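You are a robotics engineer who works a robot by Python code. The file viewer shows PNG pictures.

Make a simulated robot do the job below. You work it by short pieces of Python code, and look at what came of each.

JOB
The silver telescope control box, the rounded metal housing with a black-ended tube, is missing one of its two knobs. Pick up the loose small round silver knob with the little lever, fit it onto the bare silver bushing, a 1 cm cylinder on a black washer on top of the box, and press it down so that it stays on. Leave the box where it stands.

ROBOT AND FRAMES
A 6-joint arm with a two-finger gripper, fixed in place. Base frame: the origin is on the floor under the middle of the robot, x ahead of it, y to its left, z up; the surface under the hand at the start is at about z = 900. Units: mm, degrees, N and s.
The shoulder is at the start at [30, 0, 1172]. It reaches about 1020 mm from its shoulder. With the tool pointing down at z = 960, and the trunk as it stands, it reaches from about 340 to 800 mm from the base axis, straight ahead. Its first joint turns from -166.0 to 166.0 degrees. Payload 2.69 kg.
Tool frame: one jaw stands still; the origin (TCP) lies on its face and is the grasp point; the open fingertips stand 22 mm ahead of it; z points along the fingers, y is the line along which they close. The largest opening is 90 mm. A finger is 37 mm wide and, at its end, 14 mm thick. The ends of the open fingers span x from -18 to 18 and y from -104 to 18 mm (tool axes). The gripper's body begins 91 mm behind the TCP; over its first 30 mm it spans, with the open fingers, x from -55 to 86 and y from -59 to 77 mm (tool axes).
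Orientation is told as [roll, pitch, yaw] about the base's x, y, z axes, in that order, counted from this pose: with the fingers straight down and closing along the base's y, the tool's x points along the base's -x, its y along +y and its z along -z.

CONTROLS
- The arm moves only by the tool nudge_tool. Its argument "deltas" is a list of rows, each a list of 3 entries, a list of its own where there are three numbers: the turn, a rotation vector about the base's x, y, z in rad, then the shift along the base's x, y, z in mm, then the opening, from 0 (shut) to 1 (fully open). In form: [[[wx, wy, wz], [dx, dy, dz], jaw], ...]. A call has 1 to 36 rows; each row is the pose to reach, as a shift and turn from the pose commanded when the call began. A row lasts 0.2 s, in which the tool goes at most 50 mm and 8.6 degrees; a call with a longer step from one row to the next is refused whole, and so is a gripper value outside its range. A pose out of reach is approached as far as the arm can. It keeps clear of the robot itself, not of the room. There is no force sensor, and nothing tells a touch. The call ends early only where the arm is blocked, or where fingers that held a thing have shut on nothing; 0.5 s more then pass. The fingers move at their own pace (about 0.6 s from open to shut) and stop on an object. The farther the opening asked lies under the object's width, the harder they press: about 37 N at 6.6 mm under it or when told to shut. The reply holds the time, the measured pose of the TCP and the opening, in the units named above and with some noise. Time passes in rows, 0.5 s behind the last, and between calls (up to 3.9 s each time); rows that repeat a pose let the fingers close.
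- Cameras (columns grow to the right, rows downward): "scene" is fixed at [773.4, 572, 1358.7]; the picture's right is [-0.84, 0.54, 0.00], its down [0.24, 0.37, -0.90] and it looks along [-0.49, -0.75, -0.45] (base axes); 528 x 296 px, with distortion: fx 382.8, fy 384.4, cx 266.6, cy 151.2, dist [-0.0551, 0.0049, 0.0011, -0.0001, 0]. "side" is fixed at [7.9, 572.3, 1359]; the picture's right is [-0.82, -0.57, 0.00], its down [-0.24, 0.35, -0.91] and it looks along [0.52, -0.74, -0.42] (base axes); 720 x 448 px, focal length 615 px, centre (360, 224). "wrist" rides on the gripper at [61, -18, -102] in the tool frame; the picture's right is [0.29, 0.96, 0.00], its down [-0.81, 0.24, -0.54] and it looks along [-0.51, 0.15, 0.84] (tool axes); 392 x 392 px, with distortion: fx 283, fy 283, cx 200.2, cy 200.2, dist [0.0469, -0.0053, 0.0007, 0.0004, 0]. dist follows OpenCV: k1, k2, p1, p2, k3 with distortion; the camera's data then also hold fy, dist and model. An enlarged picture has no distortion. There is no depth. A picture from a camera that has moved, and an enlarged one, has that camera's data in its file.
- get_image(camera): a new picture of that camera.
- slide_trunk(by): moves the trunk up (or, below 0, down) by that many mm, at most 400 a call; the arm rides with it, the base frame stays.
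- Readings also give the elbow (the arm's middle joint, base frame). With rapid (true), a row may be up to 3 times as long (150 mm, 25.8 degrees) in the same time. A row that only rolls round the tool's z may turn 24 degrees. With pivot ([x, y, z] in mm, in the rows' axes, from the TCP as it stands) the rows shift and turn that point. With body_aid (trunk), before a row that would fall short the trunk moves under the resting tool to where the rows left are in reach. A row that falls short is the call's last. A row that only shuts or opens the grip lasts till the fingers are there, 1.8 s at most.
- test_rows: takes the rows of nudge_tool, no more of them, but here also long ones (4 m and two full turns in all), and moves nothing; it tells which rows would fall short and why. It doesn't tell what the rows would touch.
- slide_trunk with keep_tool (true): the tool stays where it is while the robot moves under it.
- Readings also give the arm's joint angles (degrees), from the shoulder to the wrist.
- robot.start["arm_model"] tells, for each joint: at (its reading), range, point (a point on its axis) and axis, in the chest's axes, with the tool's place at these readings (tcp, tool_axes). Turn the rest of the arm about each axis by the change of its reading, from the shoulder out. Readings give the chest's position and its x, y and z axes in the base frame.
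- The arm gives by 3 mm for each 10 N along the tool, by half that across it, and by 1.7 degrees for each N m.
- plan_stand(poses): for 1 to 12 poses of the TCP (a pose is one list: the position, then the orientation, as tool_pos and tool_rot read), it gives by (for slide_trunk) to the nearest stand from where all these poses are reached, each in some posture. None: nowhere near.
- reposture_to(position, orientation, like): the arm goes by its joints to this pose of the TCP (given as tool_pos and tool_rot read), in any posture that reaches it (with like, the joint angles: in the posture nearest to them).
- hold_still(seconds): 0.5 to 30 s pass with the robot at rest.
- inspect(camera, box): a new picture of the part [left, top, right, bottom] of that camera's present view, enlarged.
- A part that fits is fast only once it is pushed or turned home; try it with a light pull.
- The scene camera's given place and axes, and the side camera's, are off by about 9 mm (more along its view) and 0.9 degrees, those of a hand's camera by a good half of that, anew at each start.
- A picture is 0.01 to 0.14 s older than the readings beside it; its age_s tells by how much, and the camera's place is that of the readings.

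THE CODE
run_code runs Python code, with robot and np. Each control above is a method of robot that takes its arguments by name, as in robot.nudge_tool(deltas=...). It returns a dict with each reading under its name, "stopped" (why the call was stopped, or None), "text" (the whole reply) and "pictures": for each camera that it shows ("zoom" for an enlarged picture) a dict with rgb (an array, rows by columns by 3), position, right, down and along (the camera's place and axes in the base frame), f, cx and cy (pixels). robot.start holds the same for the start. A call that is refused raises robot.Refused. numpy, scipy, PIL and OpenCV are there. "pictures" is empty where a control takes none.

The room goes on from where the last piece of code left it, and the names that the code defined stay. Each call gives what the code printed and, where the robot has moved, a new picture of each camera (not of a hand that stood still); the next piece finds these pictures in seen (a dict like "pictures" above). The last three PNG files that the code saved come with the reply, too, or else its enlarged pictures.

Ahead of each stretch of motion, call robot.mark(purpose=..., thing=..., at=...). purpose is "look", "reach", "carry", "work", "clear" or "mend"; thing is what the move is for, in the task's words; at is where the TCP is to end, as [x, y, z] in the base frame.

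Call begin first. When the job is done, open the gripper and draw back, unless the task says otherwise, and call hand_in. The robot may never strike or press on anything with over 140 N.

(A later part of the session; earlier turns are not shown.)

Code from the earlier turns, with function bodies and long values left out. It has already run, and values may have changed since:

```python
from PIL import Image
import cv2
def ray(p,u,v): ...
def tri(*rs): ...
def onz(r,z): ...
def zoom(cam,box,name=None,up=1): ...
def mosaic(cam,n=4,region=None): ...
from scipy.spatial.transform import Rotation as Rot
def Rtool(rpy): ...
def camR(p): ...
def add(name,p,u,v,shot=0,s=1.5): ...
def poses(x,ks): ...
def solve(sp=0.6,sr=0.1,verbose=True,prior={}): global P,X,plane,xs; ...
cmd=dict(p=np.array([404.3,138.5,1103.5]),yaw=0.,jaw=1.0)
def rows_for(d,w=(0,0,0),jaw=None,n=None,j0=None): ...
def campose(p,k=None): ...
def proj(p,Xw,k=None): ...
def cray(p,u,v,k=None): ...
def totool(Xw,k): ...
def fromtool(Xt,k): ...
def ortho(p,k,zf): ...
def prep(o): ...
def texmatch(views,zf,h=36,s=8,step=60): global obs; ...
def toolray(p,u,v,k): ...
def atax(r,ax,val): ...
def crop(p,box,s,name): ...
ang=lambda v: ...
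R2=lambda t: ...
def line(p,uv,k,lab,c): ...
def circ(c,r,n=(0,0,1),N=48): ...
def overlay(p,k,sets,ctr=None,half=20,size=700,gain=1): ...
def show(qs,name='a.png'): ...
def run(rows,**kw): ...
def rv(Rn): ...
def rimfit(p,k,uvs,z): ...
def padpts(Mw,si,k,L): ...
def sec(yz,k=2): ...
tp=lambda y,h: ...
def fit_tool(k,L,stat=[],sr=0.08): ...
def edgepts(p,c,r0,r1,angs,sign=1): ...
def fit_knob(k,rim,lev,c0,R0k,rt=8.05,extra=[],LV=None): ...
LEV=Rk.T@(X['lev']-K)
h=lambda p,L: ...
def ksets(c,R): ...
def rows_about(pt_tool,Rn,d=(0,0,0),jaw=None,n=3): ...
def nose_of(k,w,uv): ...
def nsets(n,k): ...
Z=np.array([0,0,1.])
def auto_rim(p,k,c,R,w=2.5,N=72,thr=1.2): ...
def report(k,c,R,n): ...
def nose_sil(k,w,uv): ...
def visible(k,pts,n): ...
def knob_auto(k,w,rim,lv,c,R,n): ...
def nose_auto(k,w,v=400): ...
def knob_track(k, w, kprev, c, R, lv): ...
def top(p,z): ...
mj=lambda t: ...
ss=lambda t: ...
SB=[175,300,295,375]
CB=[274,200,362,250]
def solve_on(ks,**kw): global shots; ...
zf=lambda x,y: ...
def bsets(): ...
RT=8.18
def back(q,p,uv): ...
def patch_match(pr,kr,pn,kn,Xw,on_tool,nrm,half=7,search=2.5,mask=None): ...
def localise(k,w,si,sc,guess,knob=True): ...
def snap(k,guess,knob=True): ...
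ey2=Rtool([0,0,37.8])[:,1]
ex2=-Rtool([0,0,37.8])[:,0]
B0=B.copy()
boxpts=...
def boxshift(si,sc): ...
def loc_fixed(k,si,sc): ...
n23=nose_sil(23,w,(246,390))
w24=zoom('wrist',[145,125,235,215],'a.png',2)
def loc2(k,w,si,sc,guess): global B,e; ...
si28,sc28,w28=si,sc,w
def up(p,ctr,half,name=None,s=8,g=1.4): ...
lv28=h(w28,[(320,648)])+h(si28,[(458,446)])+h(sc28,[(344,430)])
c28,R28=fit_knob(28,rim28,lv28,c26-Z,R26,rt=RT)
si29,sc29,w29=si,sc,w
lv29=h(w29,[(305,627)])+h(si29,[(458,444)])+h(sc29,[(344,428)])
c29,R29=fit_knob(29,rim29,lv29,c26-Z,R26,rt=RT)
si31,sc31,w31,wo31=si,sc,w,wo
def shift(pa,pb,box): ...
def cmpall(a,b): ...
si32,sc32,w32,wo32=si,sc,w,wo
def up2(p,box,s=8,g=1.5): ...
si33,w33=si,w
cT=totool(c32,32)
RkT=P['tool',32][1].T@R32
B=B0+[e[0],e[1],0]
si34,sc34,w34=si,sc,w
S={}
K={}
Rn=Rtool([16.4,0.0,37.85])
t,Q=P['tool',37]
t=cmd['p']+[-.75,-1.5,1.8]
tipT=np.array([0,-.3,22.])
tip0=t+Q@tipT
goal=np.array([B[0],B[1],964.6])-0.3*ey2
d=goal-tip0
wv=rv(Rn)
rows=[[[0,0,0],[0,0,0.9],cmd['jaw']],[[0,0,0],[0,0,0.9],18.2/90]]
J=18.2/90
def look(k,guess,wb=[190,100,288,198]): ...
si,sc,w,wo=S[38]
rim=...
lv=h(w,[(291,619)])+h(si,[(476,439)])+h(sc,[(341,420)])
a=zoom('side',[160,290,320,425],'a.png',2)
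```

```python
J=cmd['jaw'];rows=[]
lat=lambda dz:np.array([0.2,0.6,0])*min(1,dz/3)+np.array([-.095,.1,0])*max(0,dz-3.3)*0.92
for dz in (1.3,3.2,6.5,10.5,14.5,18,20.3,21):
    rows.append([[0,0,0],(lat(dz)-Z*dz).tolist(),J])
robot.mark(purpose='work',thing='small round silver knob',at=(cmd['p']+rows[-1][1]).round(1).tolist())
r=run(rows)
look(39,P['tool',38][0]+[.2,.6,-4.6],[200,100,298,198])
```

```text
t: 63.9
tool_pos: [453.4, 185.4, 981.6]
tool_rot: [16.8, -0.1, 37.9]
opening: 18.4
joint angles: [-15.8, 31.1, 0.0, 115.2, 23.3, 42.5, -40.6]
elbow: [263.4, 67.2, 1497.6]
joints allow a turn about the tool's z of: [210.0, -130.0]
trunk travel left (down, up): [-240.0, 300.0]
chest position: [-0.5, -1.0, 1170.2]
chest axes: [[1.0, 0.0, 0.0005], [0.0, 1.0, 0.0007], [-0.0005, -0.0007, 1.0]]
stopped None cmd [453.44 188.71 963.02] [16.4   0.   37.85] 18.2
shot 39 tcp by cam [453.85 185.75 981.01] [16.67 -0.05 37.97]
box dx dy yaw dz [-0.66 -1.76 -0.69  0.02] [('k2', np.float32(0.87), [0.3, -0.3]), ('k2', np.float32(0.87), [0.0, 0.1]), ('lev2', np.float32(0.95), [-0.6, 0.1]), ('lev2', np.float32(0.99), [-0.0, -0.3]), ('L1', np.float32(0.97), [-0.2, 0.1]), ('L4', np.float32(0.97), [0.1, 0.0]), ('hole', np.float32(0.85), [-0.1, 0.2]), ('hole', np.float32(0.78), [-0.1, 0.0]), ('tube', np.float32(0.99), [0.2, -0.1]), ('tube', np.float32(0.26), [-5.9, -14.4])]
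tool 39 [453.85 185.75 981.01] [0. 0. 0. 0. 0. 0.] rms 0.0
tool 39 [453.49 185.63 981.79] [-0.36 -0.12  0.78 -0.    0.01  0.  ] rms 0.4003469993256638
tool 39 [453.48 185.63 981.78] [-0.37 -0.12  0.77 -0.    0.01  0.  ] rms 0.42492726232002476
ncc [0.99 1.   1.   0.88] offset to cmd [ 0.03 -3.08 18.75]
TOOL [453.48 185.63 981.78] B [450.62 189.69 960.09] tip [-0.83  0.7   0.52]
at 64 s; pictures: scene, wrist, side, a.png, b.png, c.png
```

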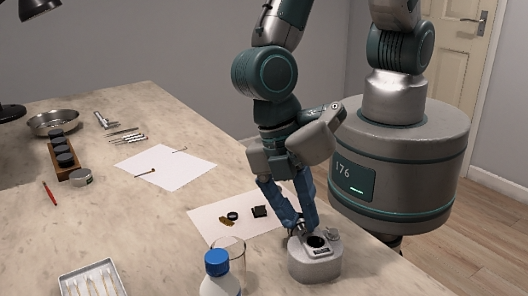

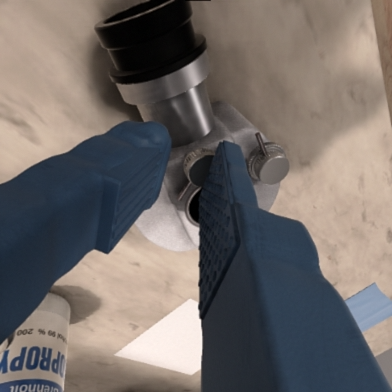

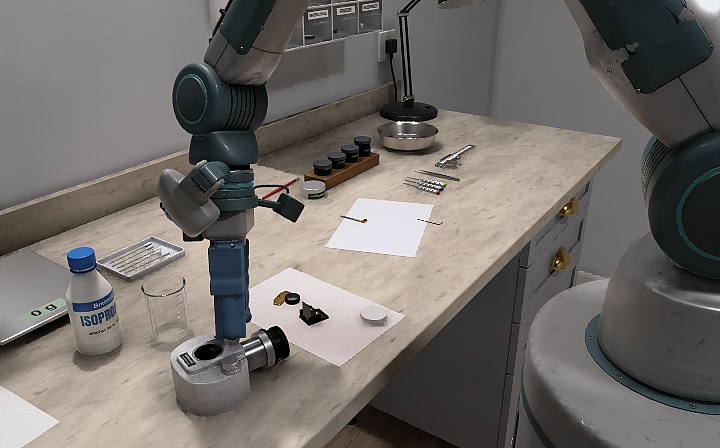

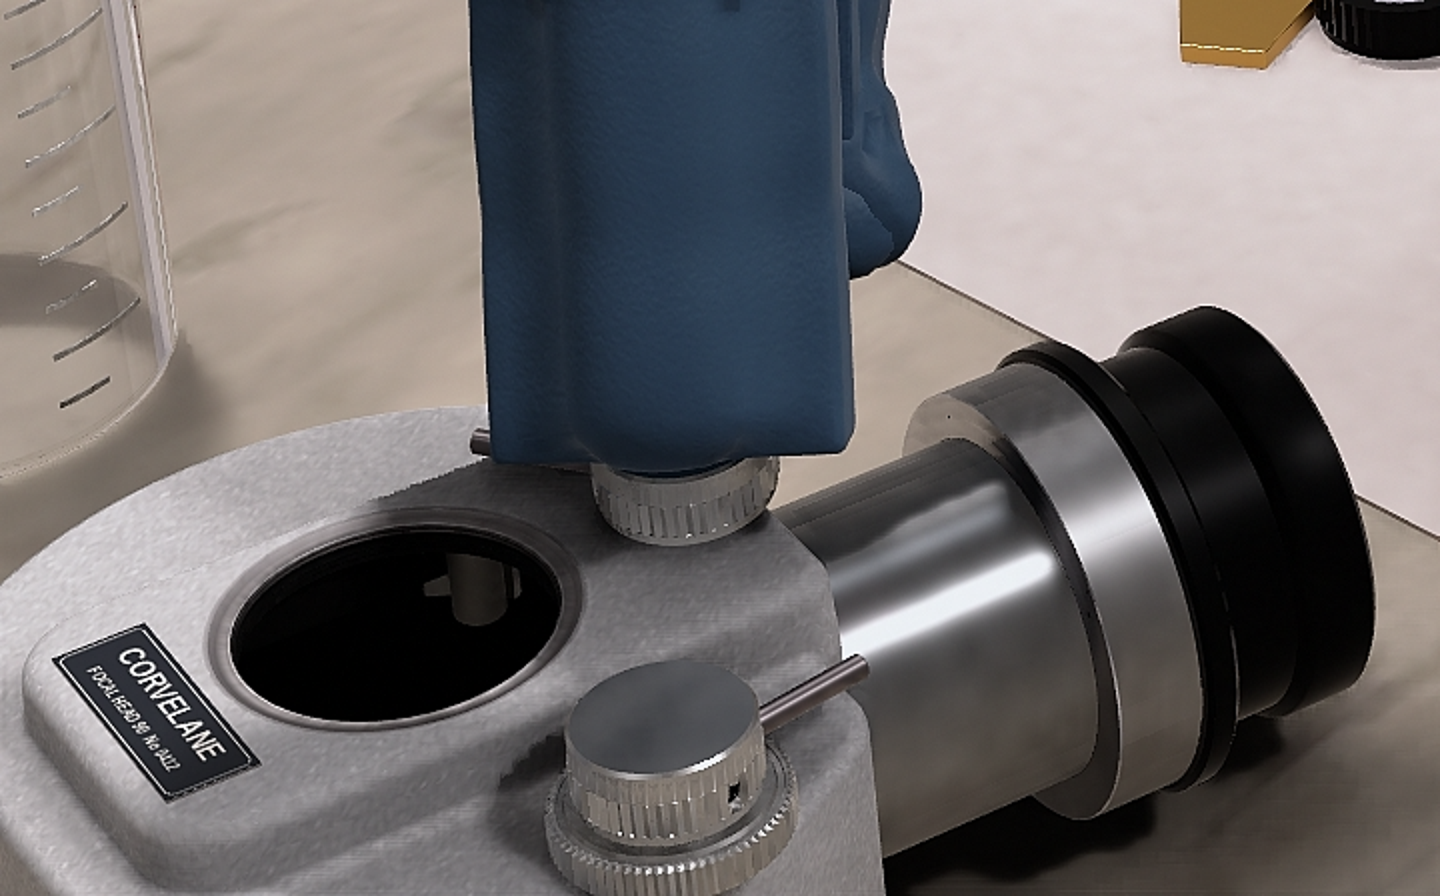

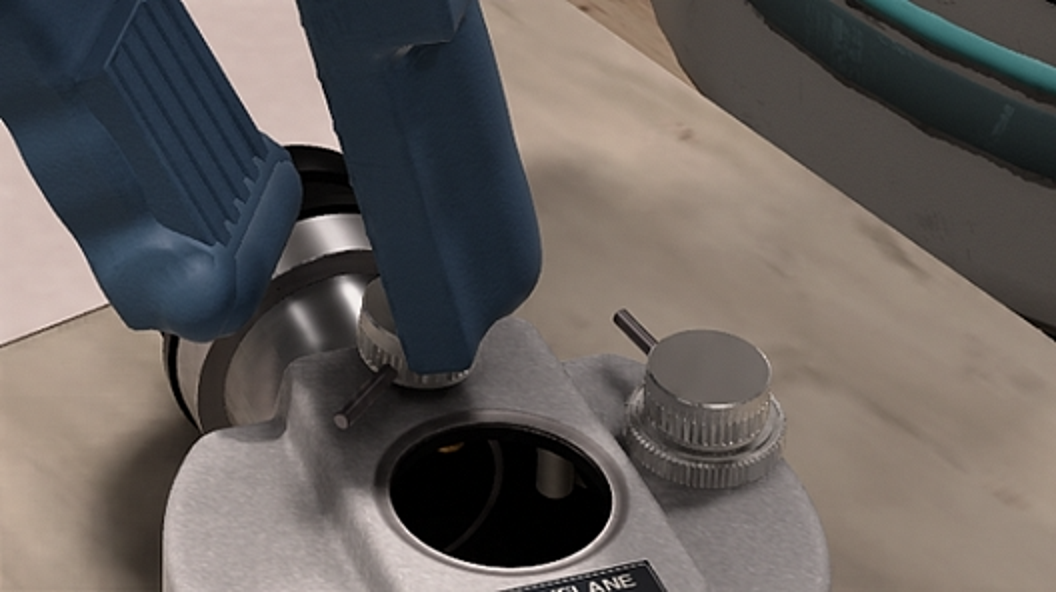

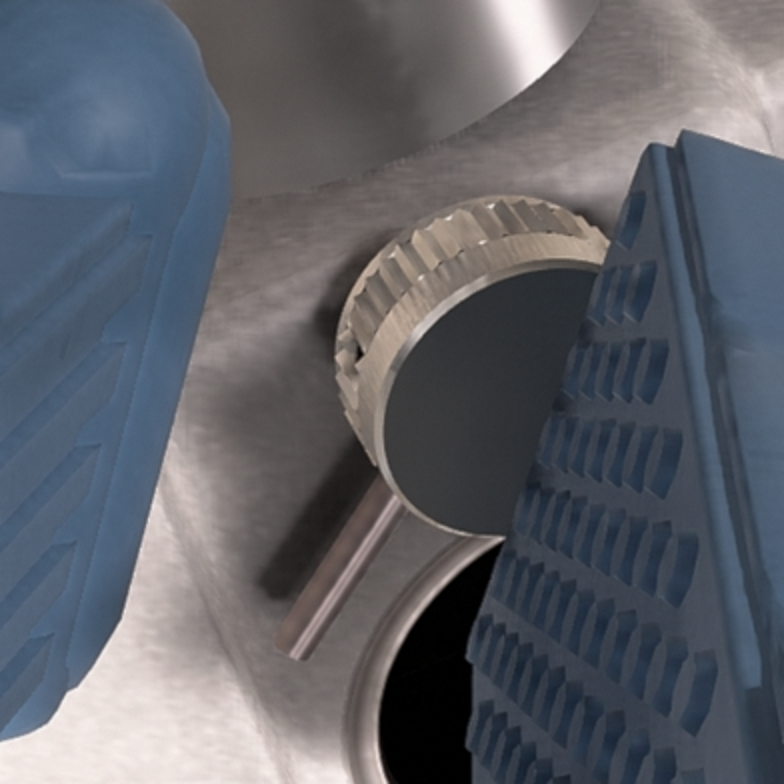

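```python
si,sc,w,wo=S[39]
rim=h(w,[(595,268),(550,268),(500,279),(450,305),(410,345),(387,395),(385,450),(405,495),(445,525),(490,536)])+h(si,[(630,473),(660,478),(695,475),(735,463)])
lv=h(w,[(290,652)])+h(si,[(475,442)])+h(sc,[(341,422)])
K[39]=fit_knob(39,rim,lv,B,K[38][1],rt=RT);print(K[39][0]-B,K[39][1][:,2]@ey2,K[39][1][:,2]@ex2)
def wr(k,w,c,R): return [(p,uv) for p,uv in auto_rim(w,k,c,R) if uv[0]*2<590-(uv[1]*2-260)*0.42-8]
for k,ww,lv_,(c,R) in [(28,w28,lv28,(c28,R28)),(29,w29,lv29,(c29,R29)),(39,w,lv,K[39])]:
    c,R=fit_knob(k,wr(k,ww,c,R),lv_,c,R,rt=RT);c,R=fit_knob(k,wr(k,ww,c,R),lv_,c,R,rt=RT);print('  ->',k,c[2],np.degrees(R[:,2]@ey2),np.degrees(R[:,2]@ex2),'lever tip z',(c+R@LEV)[2])
show([overlay(p,39,ksets(c,R),c,22,600,1.3) for p in (si,sc,w)],'a.png')
Image.fromarray(np.hstack([up(S[k][0],(650,470),80,s=5) for k in (38,39)])).save('b.png')
Image.fromarray(np.hstack([up2(S[k][1],(300,250,520,450),8) for k in (38,39)])).save('c.png')
print(shift(S[38][0],si,(462,418,488,462)),shift(S[38][1],sc,(326,400,362,436)))
```

```text
knob [450.19 190.4  960.43] rpy [-1.77 -1.5  20.75] sd [0.02 0.07 0.04 0.6  0.3  0.43] rms 1.4251090808046174 in tool [-0.32 -0.59 22.11]
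[-0.43  0.7   0.33] 0.03723632517210491 -0.015932777509161482
knob [451.56 190.89 960.4 ] rpy [ 8.42 -1.   20.66] sd [0.03 0.12 0.2  0.88 0.64 0.44] rms 1.737642862769566 in tool [-0.03  0.05 22.6 ]
knob [451.56 190.94 960.3 ] rpy [ 8.36 -1.27 20.53] sd [0.03 0.12 0.2  0.87 0.63 0.44] rms 1.8359202966364614 in tool [-0.06  0.07 22.71]
  -> 28 960.2996864961759 -7.58433943450965 -3.677436707465984 lever tip z 954.7620610673265
knob [451.68 190.64 961.19] rpy [-0.93  0.56 24.05] sd [0.03 0.11 0.18 0.43 0.36 0.38] rms 0.22008549999523488 in tool [-0.34 -1.08 24.62]
knob [451.69 190.67 961.17] rpy [-0.83  0.41 23.98] sd [0.03 0.11 0.18 0.44 0.36 0.38] rms 0.5184736762555621 in tool [-0.37 -1.08 24.64]
  -> 29 961.1669807304189 0.7064747515840094 0.6010329263061045 lever tip z 954.9306206986961
knob [450.28 190.39 960.41] rpy [-4.41 -0.97 21.66] sd [0.04 0.12 0.19 0.52 0.35 0.41] rms 0.2417769859495563 in tool [-0.39 -0.65 22.11]
knob [450.28 190.38 960.42] rpy [-4.42 -0.96 21.68] sd [0.04 0.12 0.19 0.48 0.35 0.4 ] rms 0.2628988058649026 in tool [-0.39 -0.66 22.1 ]
  -> 39 960.4160631629871 4.507701707403394 0.302619992945585 lever tip z 954.7231873686503
([-0.109, 0.153], 0.985) ([0.066, 0.183], 0.945)
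at 64 s; pictures: a.png, b.png, c.png
```

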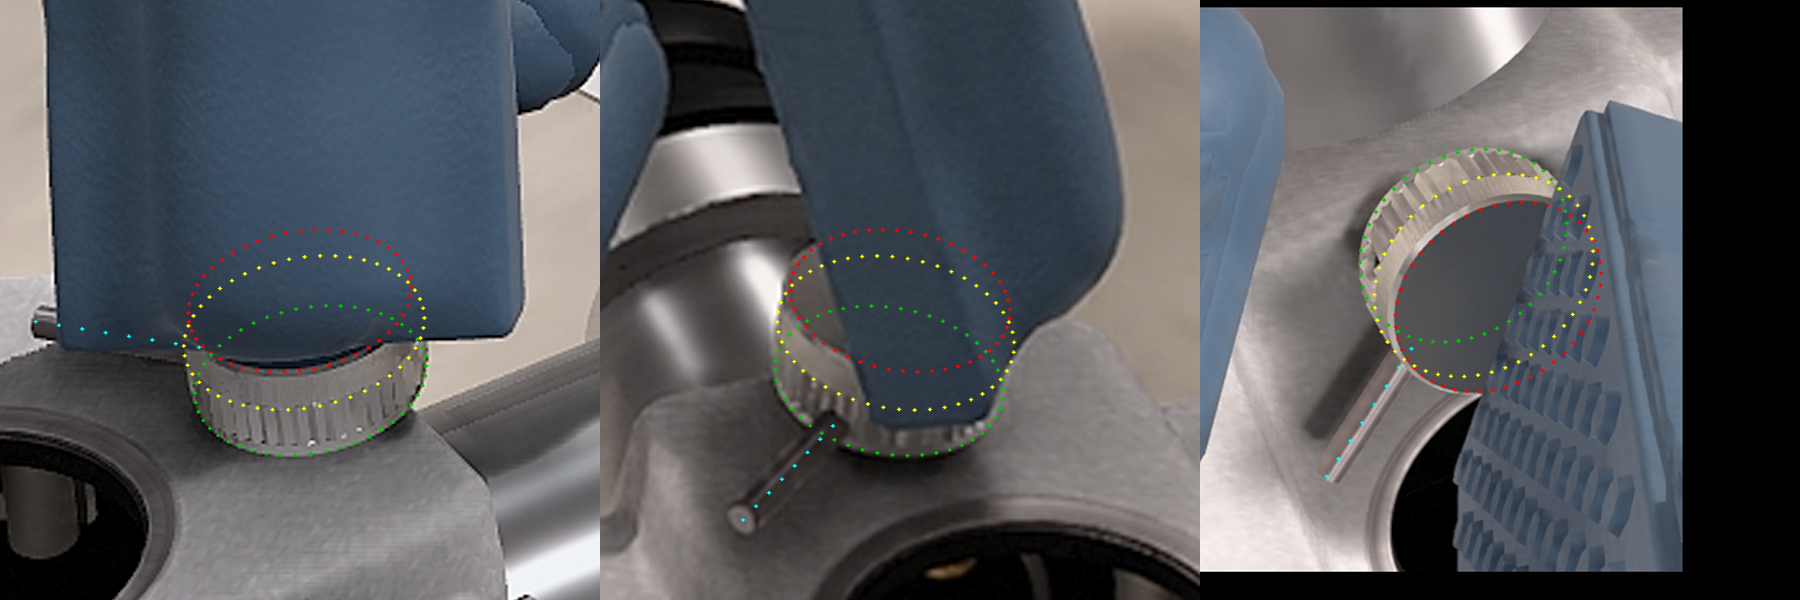

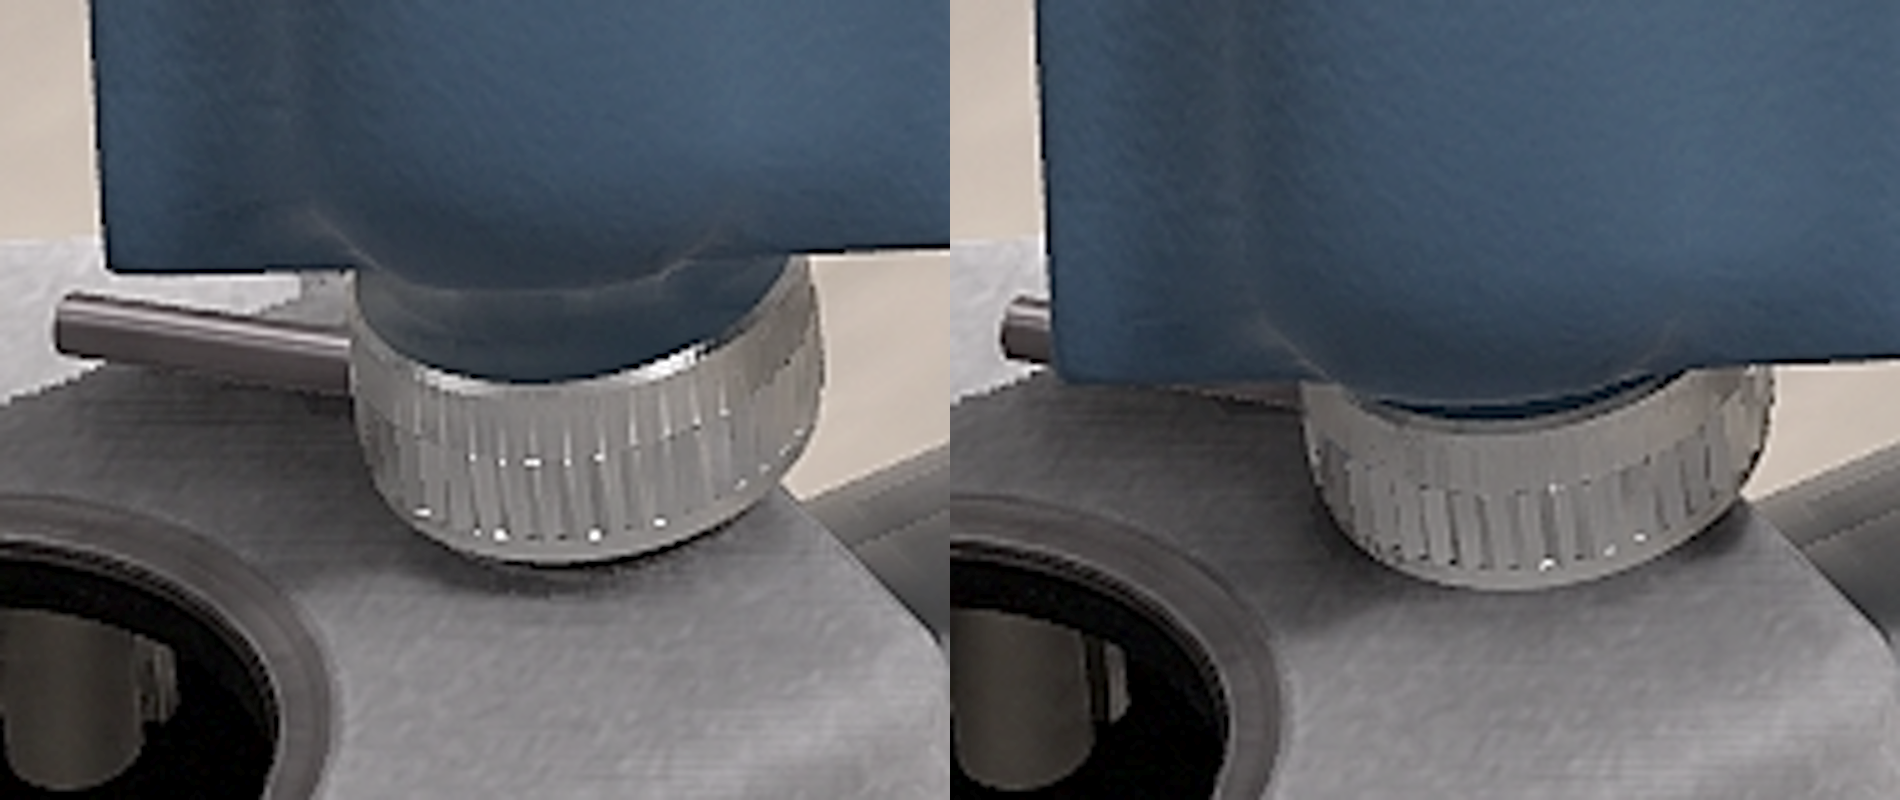

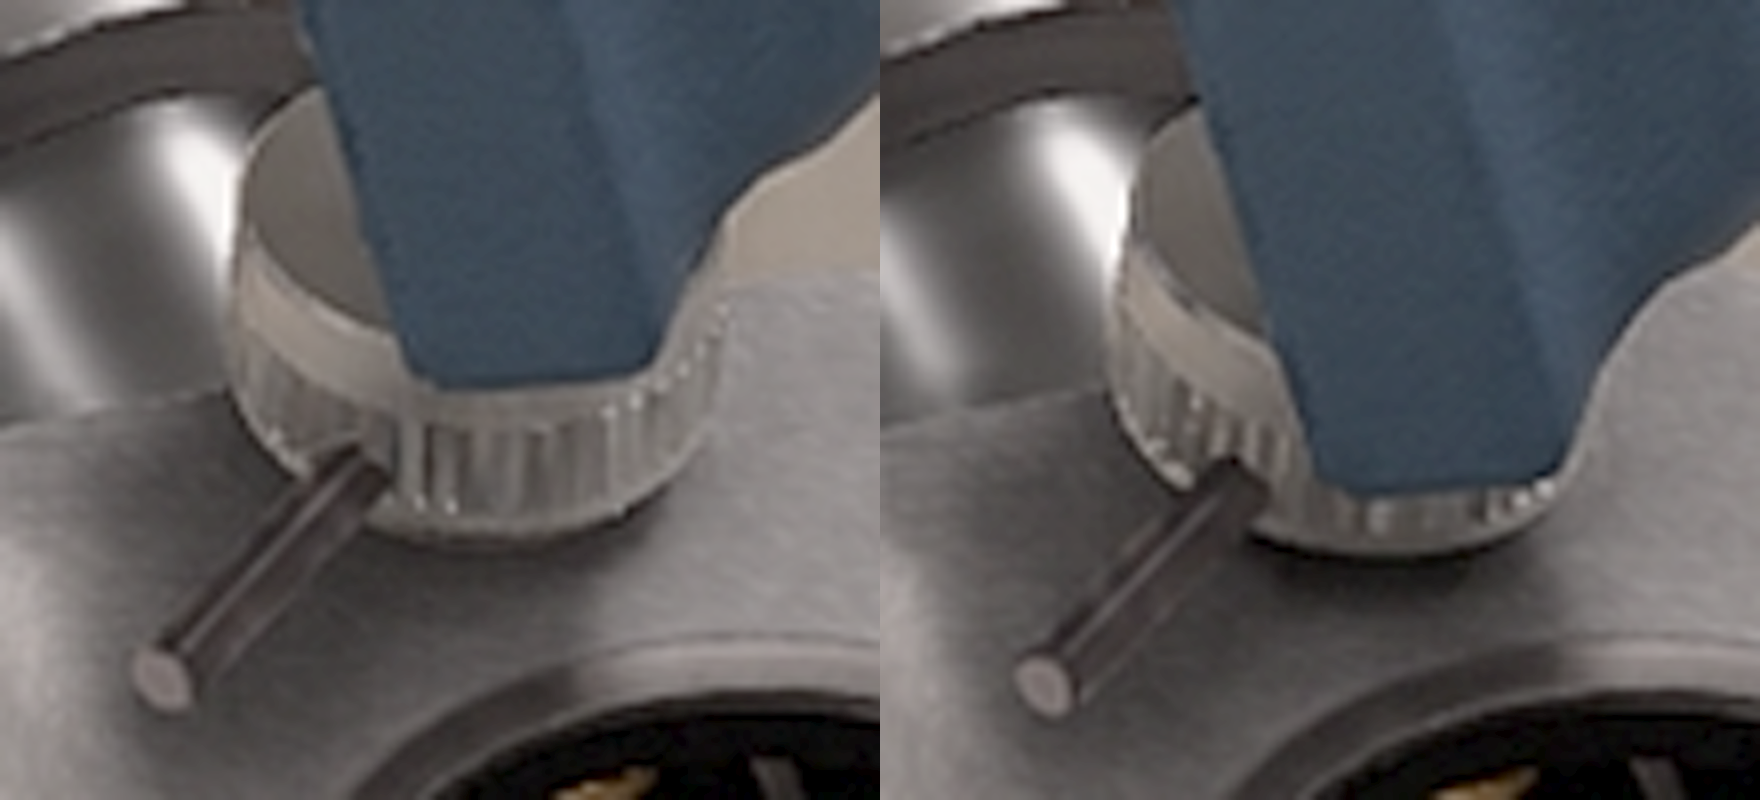

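```python
J=cmd['jaw'];rows=[]
for dz in (18.5,13.5,8,4,1.5,0.3):
    rows.append([[0,0,0],(lat(max(dz,3.3))-lat(21)+Z*(21-dz)).tolist(),J])
robot.mark(purpose='work',thing='small round silver knob',at=(cmd['p']+rows[-1][1]).round(1).tolist())
r=run(rows)
look(40,cmd['p']+[-.8,-1.6,1.8],[200,100,298,198])
```

```text
t: 65.4
tool_pos: [454.3, 183.8, 984.5]
tool_rot: [16.2, 0.1, 38.0]
opening: 18.4
joint angles: [-15.9, 30.1, 0.0, 115.8, 22.7, 42.5, -40.0]
elbow: [260.7, 65.0, 1505.9]
joints allow a turn about the tool's z of: [210.0, -130.0]
trunk travel left (down, up): [-240.0, 300.0]
chest position: [2.9, 1.0, 1172.3]
chest axes: [[1.0, -0.0001, -0.0028], [0.0001, 1.0, -0.0007], [0.0028, 0.0007, 1.0]]
stopped None cmd [454.99 187.08 983.72] [16.4   0.   37.85] 18.2
shot 40 tcp by cam [455.56 185.13 985.96] [16.33  0.11 37.9 ]
box dx dy yaw dz [-0.66 -1.73 -0.69  0.04] [('k2', np.float32(0.88), [0.1, -0.1]), ('k2', np.float32(0.87), [-0.1, -0.1]), ('lev2', np.float32(0.95), [-0.5, 0.1]), ('lev2', np.float32(0.98), [0.0, -0.3]), ('L1', np.float32(0.97), [-0.3, 0.1]), ('L4', np.float32(0.98), [0.2, 0.0]), ('hole', np.float32(0.83), [0.0, 0.1]), ('hole', np.float32(0.82), [-0.0, 0.0]), ('tube', np.float32(0.99), [0.1, -0.1]), ('tube', np.float32(0.31), [-3.4, -6.4])]
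tool 40 [455.56 185.13 985.96] [0. 0. 0. 0. 0. 0.] rms 0.0
tool 40 [454.4  185.47 984.98] [-1.16  0.34 -0.98 -0.    0.    0.  ] rms 0.6194915332193925
tool 40 [454.39 185.45 984.99] [-1.17  0.32 -0.97 -0.    0.    0.  ] rms 0.6088571493918239
ncc [0.99 1.   1.   0.88] offset to cmd [-0.6  -1.63  1.27]
TOOL [454.39 185.45 984.99] B [450.62 189.72 960.09] tip [0.12 0.36 3.7 ]
at 65 s; pictures: scene, wrist, side, a.png, b.png, c.png
```

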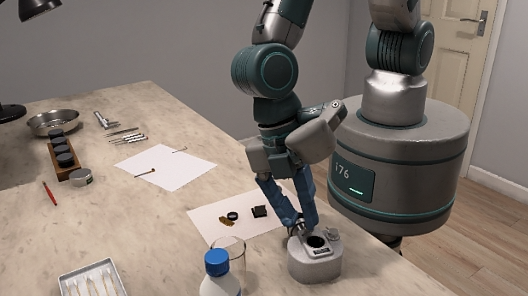

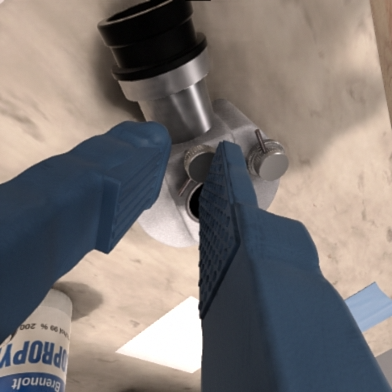

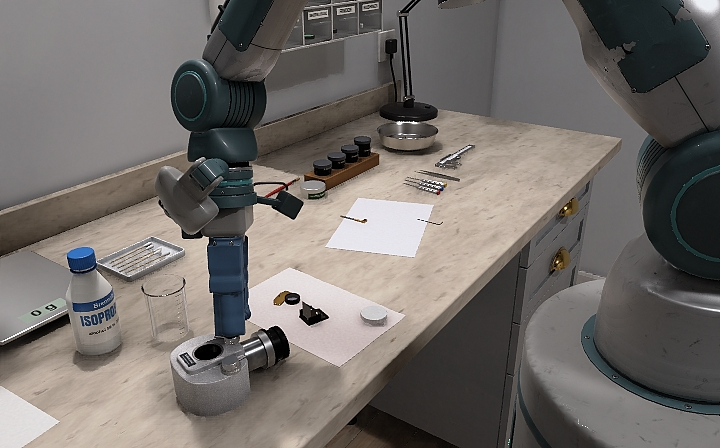

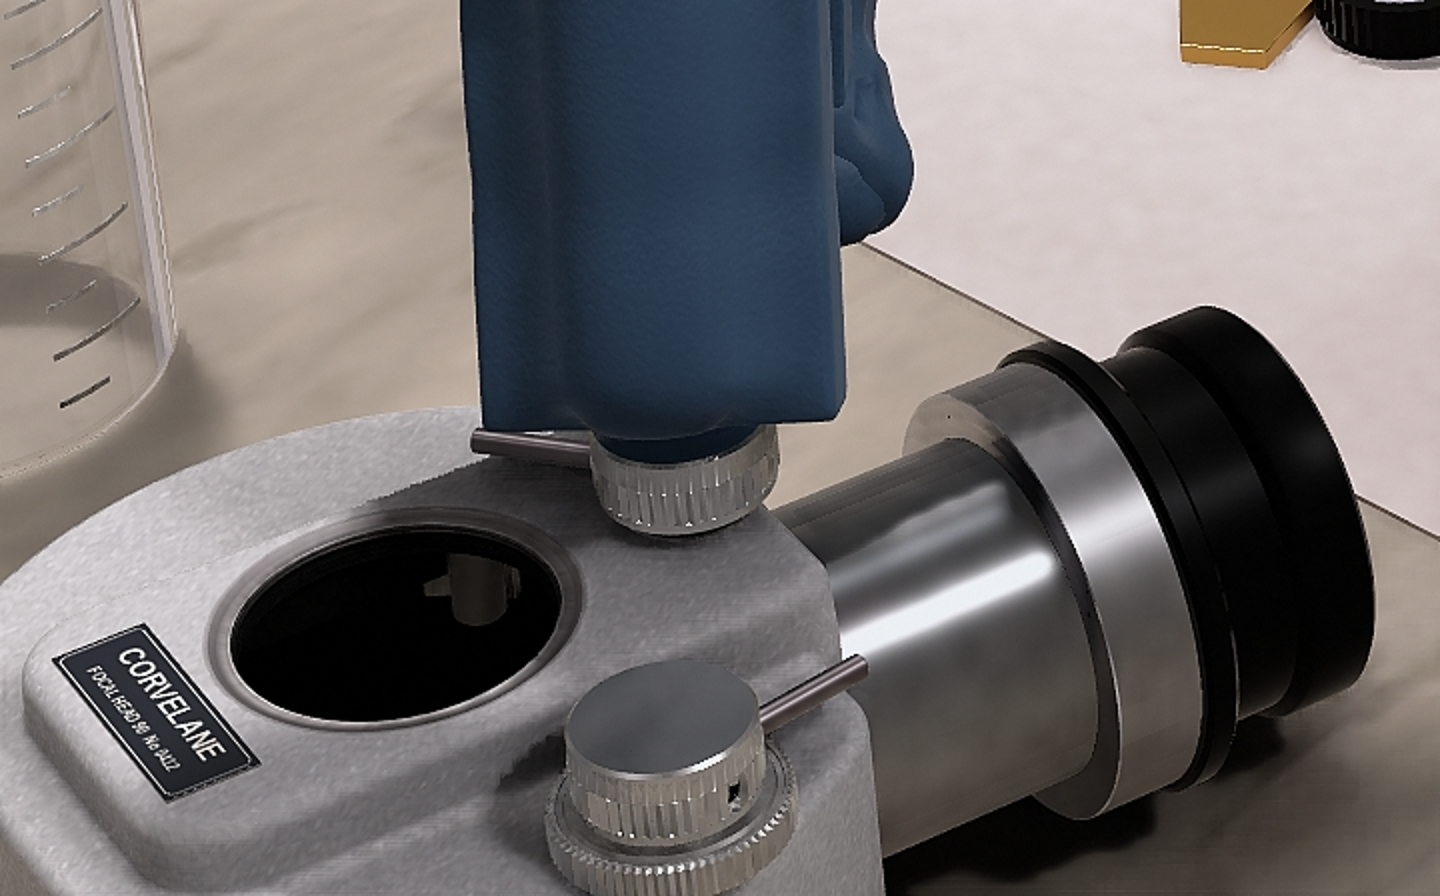

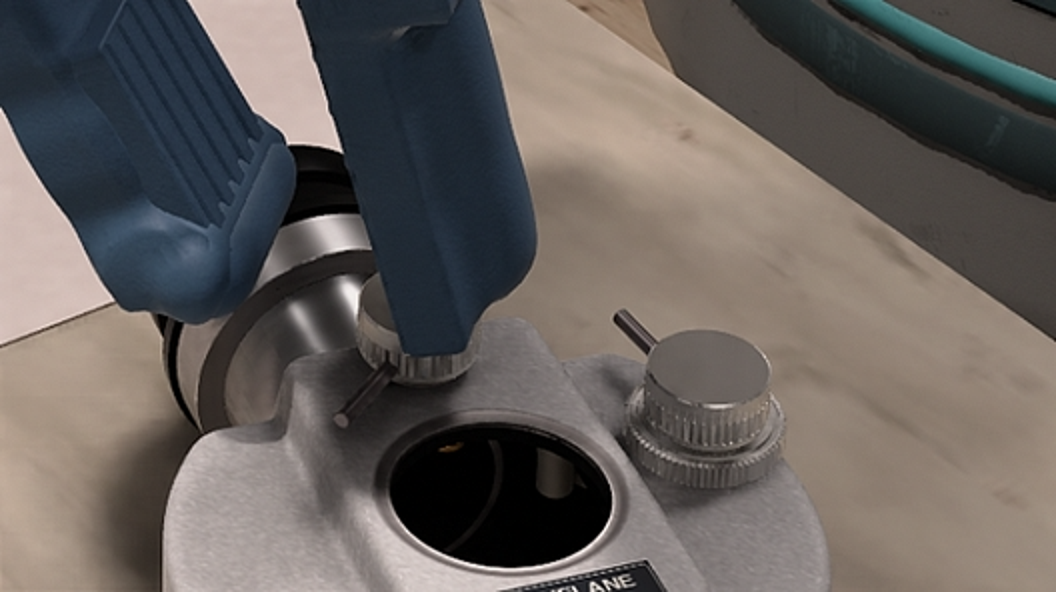

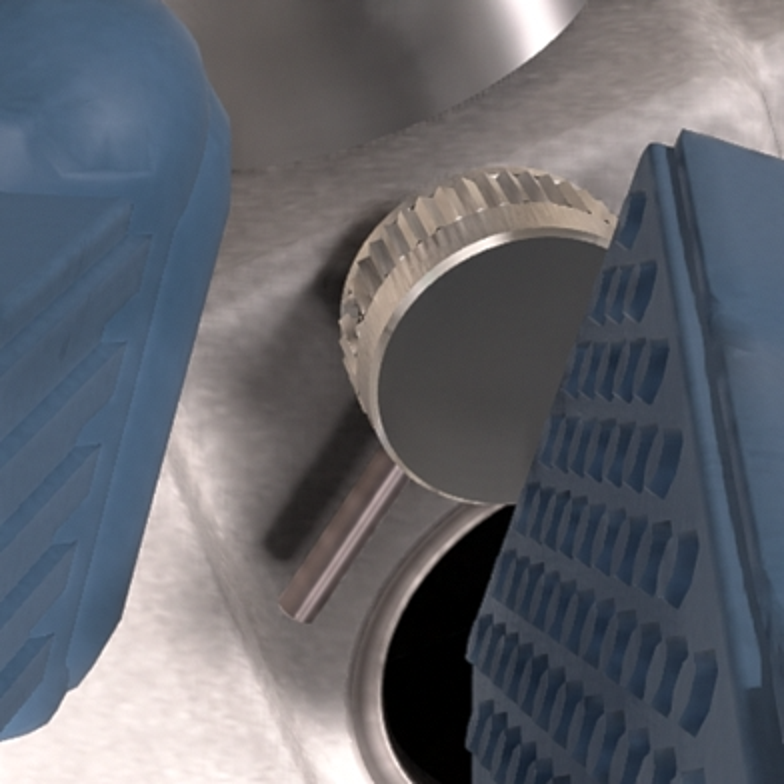

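```python
a,b=S[38],S[40]
for n,i,bx in [('knob side',0,(584,466,790,545)),('knob L side',0,(578,466,620,520)),('knob R side',0,(750,440,792,500)),('lever side',0,(462,432,500,462)),('knob scene',1,(350,310,392,372)),('lever scene',1,(326,385,380,436)),('k2 side',0,(540,760,800,890)),('tube',0,(1100,280,1380,500))]:
    print(n,shift(a[i],b[i],bx))
print('29->38')
a=(si29,sc29);b=S[38]
for n,i,bx in [('knob L side',0,(566,466,604,520)),('knob R side',0,(748,436,780,500)),('knob bottom',0,(600,518,740,550)),('ring side',0,(500,520,600,620)),('corner',0,(770,500,840,600)),('knob scene',1,(346,310,386,372)),('knob bottom scene',1,(400,376,470,398)),('ring scene',1,(400,410,560,470))]:
    print(n,shift(a[i],b[i],bx))
Image.fromarray(np.hstack([up(S[k][0],(650,470),80,s=5) for k in (38,40)])).save('b.png')
# nose position in the pinched shots
for n,p in [('31',w31),('32',w32),('33',w33),('34',w34),('35',S[35][2]),('36',S[36][2]),('37',S[37][2]),('24',w24)]:
    print(n,shift(w32,p,(100,200,240,420)))
```

```text
knob side ([0.002, 0.024], 0.986)
knob L side ([0.004, -0.01], 0.99)
knob R side ([-0.012, 0.002], 0.989)
lever side ([-0.057, 0.059], 0.993)
knob scene ([0.001, -0.003], 0.986)
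lever scene ([0.082, 0.017], 0.974)
k2 side ([-0.001, 0.005], 0.997)
tube ([-0.004, 0.002], 1.0)
29->38
knob L side ([1.266, -0.13], 0.971)
knob R side ([1.262, 0.128], 0.979)
knob bottom ([1.284, 0.042], 0.981)
ring side ([1.185, -0.168], 0.994)
corner ([1.246, 0.302], 0.992)
knob scene ([0.45, -0.931], 0.972)
knob bottom scene ([0.337, -0.674], 0.968)
ring scene ([0.178, -0.698], 0.991)
31 ([0.27, 0.111], 0.983)
32 ([0.0, 0.0], 1.0)
33 ([0.002, -0.016], 0.983)
34 ([0.002, 0.002], 0.986)
35 ([0.019, 0.02], 0.984)
36 ([0.119, 0.064], 0.973)
37 ([-0.048, -0.026], 0.974)
24 ([-0.096, -0.091], 0.947)
at 65 s; pictures: b.png
```

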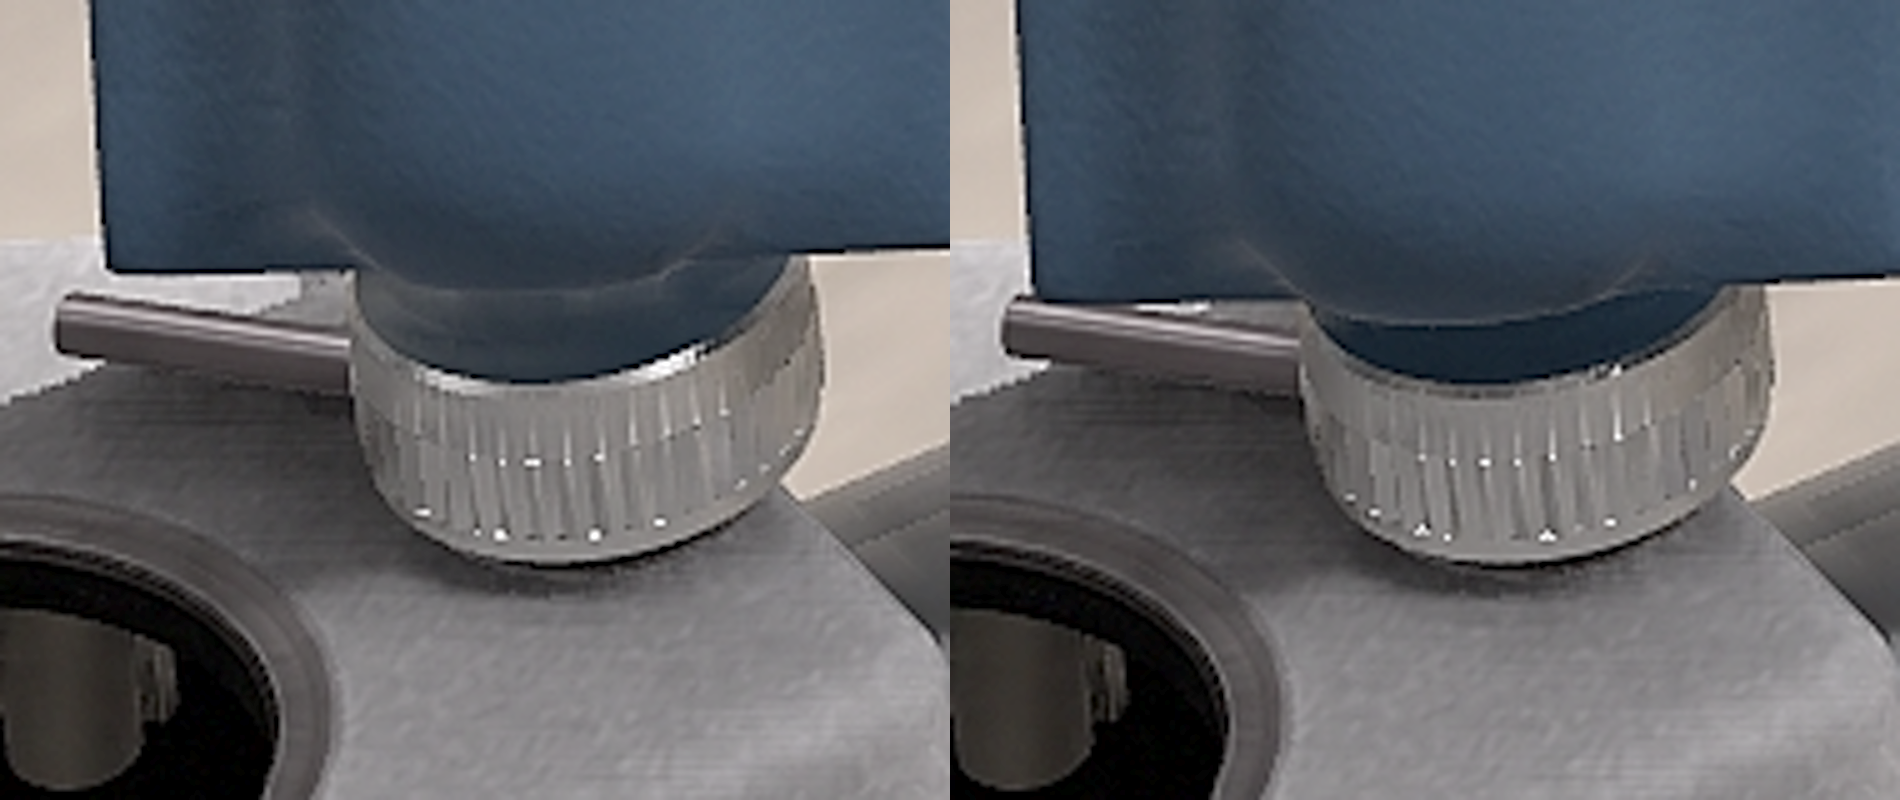

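```python
t,Q=P['tool',40]
ck=B+[-.03,.22,1.12]
tt=ck-Q@[0.2,-8.15,12.0]
d=tt-(cmd['p']+[-.65,-1.55,1.85]);print(d,d@ey2,d@ex2)
J=cmd['jaw'];rows=[]
for sl,sz in [(0.18,0),(0.55,0.02),(0.86,0.13),(1.0,0.48),(1.02,0.85),(1,1)]:
    rows.append([[0,0,0],[d[0]*sl,d[1]*sl,d[2]*sz],J])
rows.append([[0,0,0],d.tolist(),14.33/90])
robot.mark(purpose='reach',thing='small round silver knob',at=(cmd['p']+rows[-1][1]).round(1).tolist())
r=run(rows)
def look(k,guess,wb=[190,100,288,198],side=False):
    si=zoom('side',SB,'a.png' if side else None,2); sc=zoom('scene',CB,'b.png',2); w=zoom('wrist',[145,125,235,215],'c.png',2); wo=zoom('wrist',wb)
    S[k]=(si,sc,w,wo);loc2(k,wo,si,sc,guess)
    print('TOOL',P['tool',k][0],'B',B,'tip',fromtool([0,-.3,22],k)-B)
look(41,cmd['p']+[-.65,-1.55,1.85])
```

```text
[ -6.3    8.06 -10.55] 10.232333963237268 -0.038559229875674096
t: 67.9
tool_pos: [448.6, 193.5, 973.9]
tool_rot: [16.3, 0.2, 37.9]
opening: 15.4
joint angles: [-17.1, 31.0, 0.0, 116.5, 23.4, 40.9, -39.7]
elbow: [264.6, 70.6, 1499.1]
joints allow a turn about the tool's z of: [210.0, -130.0]
trunk travel left (down, up): [-240.0, 300.0]
chest position: [3.0, 0.9, 1172.4]
chest axes: [[1.0, -0.0001, -0.0029], [0.0001, 1.0, -0.0007], [0.0029, 0.0007, 1.0]]
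stopped None cmd [448.69 195.14 973.17] [16.4   0.   37.85] 14.329999999999998
shot 41 tcp by cam [448.82 193.91 974.22] [16.2   0.23 37.83]
box dx dy yaw dz [-0.79 -1.68 -0.77  0.02] [('k2', np.float32(0.73), [0.1, -0.3]), ('k2', np.float32(0.84), [0.0, -0.1]), ('lev2', np.float32(0.93), [-0.7, 0.2]), ('lev2', np.float32(0.77), [-3.2, -3.2]), ('L1', np.float32(0.98), [-0.3, 0.2]), ('L4', np.float32(0.98), [0.2, -0.0]), ('hole', np.float32(0.76), [-0.0, 0.2]), ('hole', np.float32(0.74), [0.1, 0.0]), ('tube', np.float32(0.98), [0.2, -0.1]), ('tube', np.float32(0.4), [-0.2, -3.5])]
tool 41 [448.82 193.91 974.22] [0. 0. 0. 0. 0. 0.] rms 0.0
tool 41 [448.38 193.74 974.54] [-0.44 -0.17  0.32 -0.    0.   -0.  ] rms 0.4025902746964016
tool 41 [448.37 193.73 974.54] [-0.45 -0.18  0.31 -0.    0.   -0.  ] rms 0.37295354495116456
ncc [0.98 0.99 0.99 0.93] offset to cmd [-0.32 -1.41  1.36]
TOOL [448.37 193.73 974.54] B [450.49 189.77 960.09] tip [-5.78  8.53 -6.77]
at 68 s; pictures: scene, wrist, side, b.png, c.png
```

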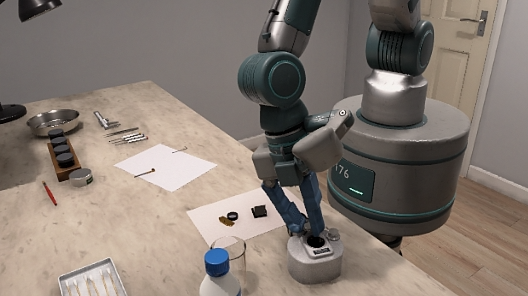

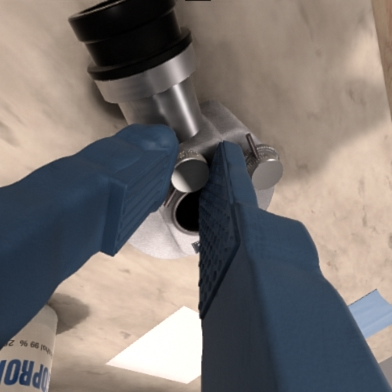

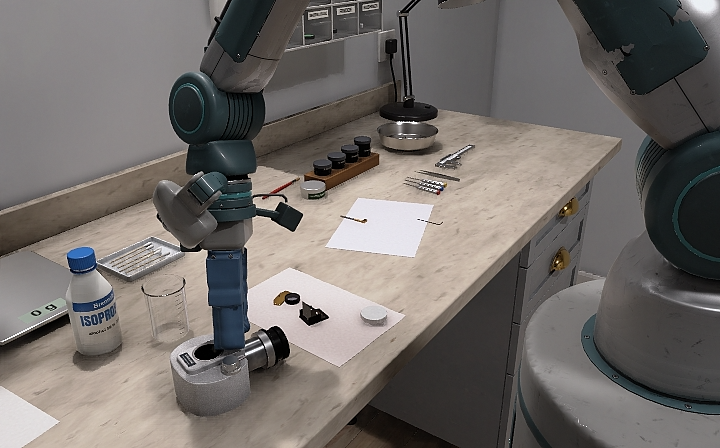

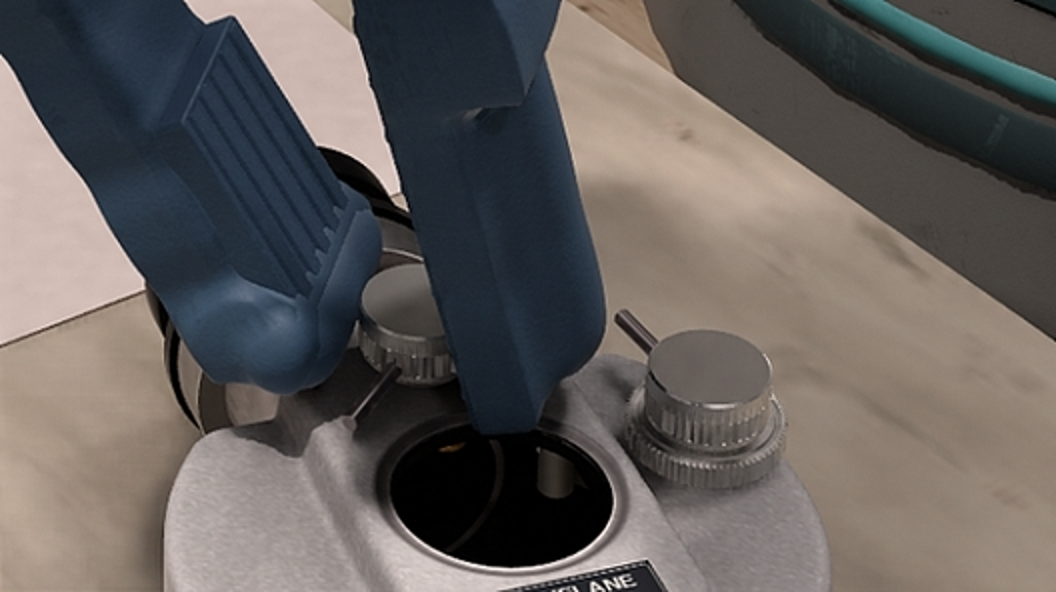

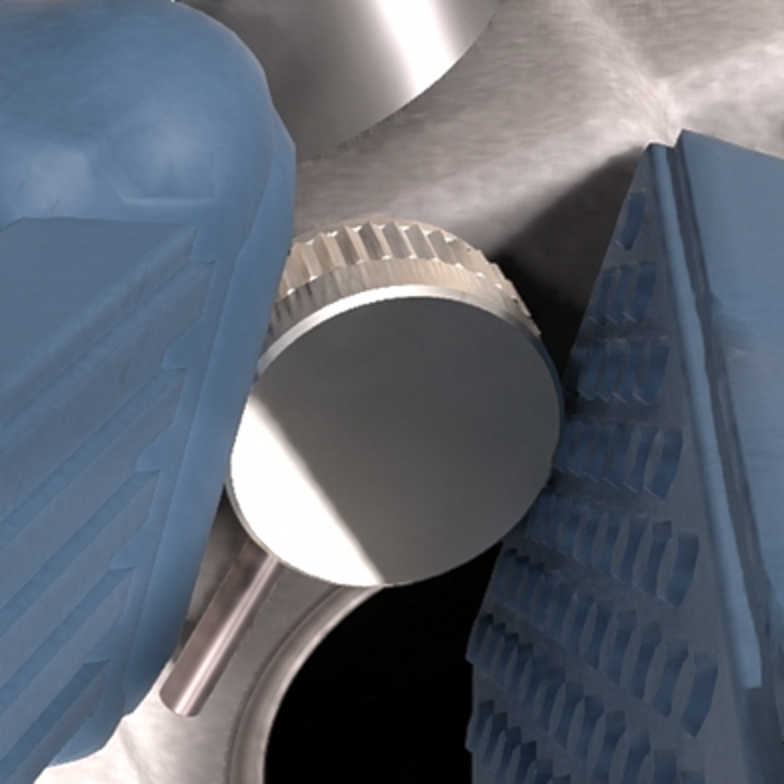

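```python
def kfit(k,lw,ls,c=None,R=None):
    si,sc,w,wo=S[k]
    lv=h(w,[lw])+(h(sc,[ls]) if ls else [])
    c=fromtool(cT,k) if c is None else c;R=P['tool',k][1]@RkT if R is None else R
    import io,contextlib
    with contextlib.redirect_stdout(io.StringIO()):
        c,R=knob_auto(k,w,None,lv,c,R,n23)
    K[k]=knob_auto(k,w,None,lv,c,R,n23);print('top-B',K[k][0]-B)
kfit(41,(179,709),(350,423))
print('nose',shift(w32,S[41][2],(100,200,240,420)))
for n,bx in [('knob bottom scene',(400,372,452,398)),('ring',(400,410,460,470))]: print(n,shift(S[38][1],S[41][1],bx))
Image.fromarray(np.hstack([up2(S[k][1],(300,240,520,450),7) for k in (38,41)])).save('a.png')
```

```text
knob [450.49 189.87 961.22] rpy [ 0.43  0.61 24.77] sd [0.02 0.08 0.12 0.16 0.19 0.3 ] rms 0.766430018749883 in tool [ 0.64 -7.9  11.58]
nose in knob [  4.08 -14.7   -0.92] axis in tool [-0.    0.27 -0.96]
A [ 0.65  0.29 13.87] B [  0.63 -16.08   9.29] tilt in tool [-0.26 15.65]
top-B [-0.01  0.1   1.12]
nose ([-0.018, -0.023], 0.99)
knob bottom scene ([-0.806, 0.126], 0.74)
ring ([0.013, 0.053], 0.948)
at 68 s; pictures: a.png
```

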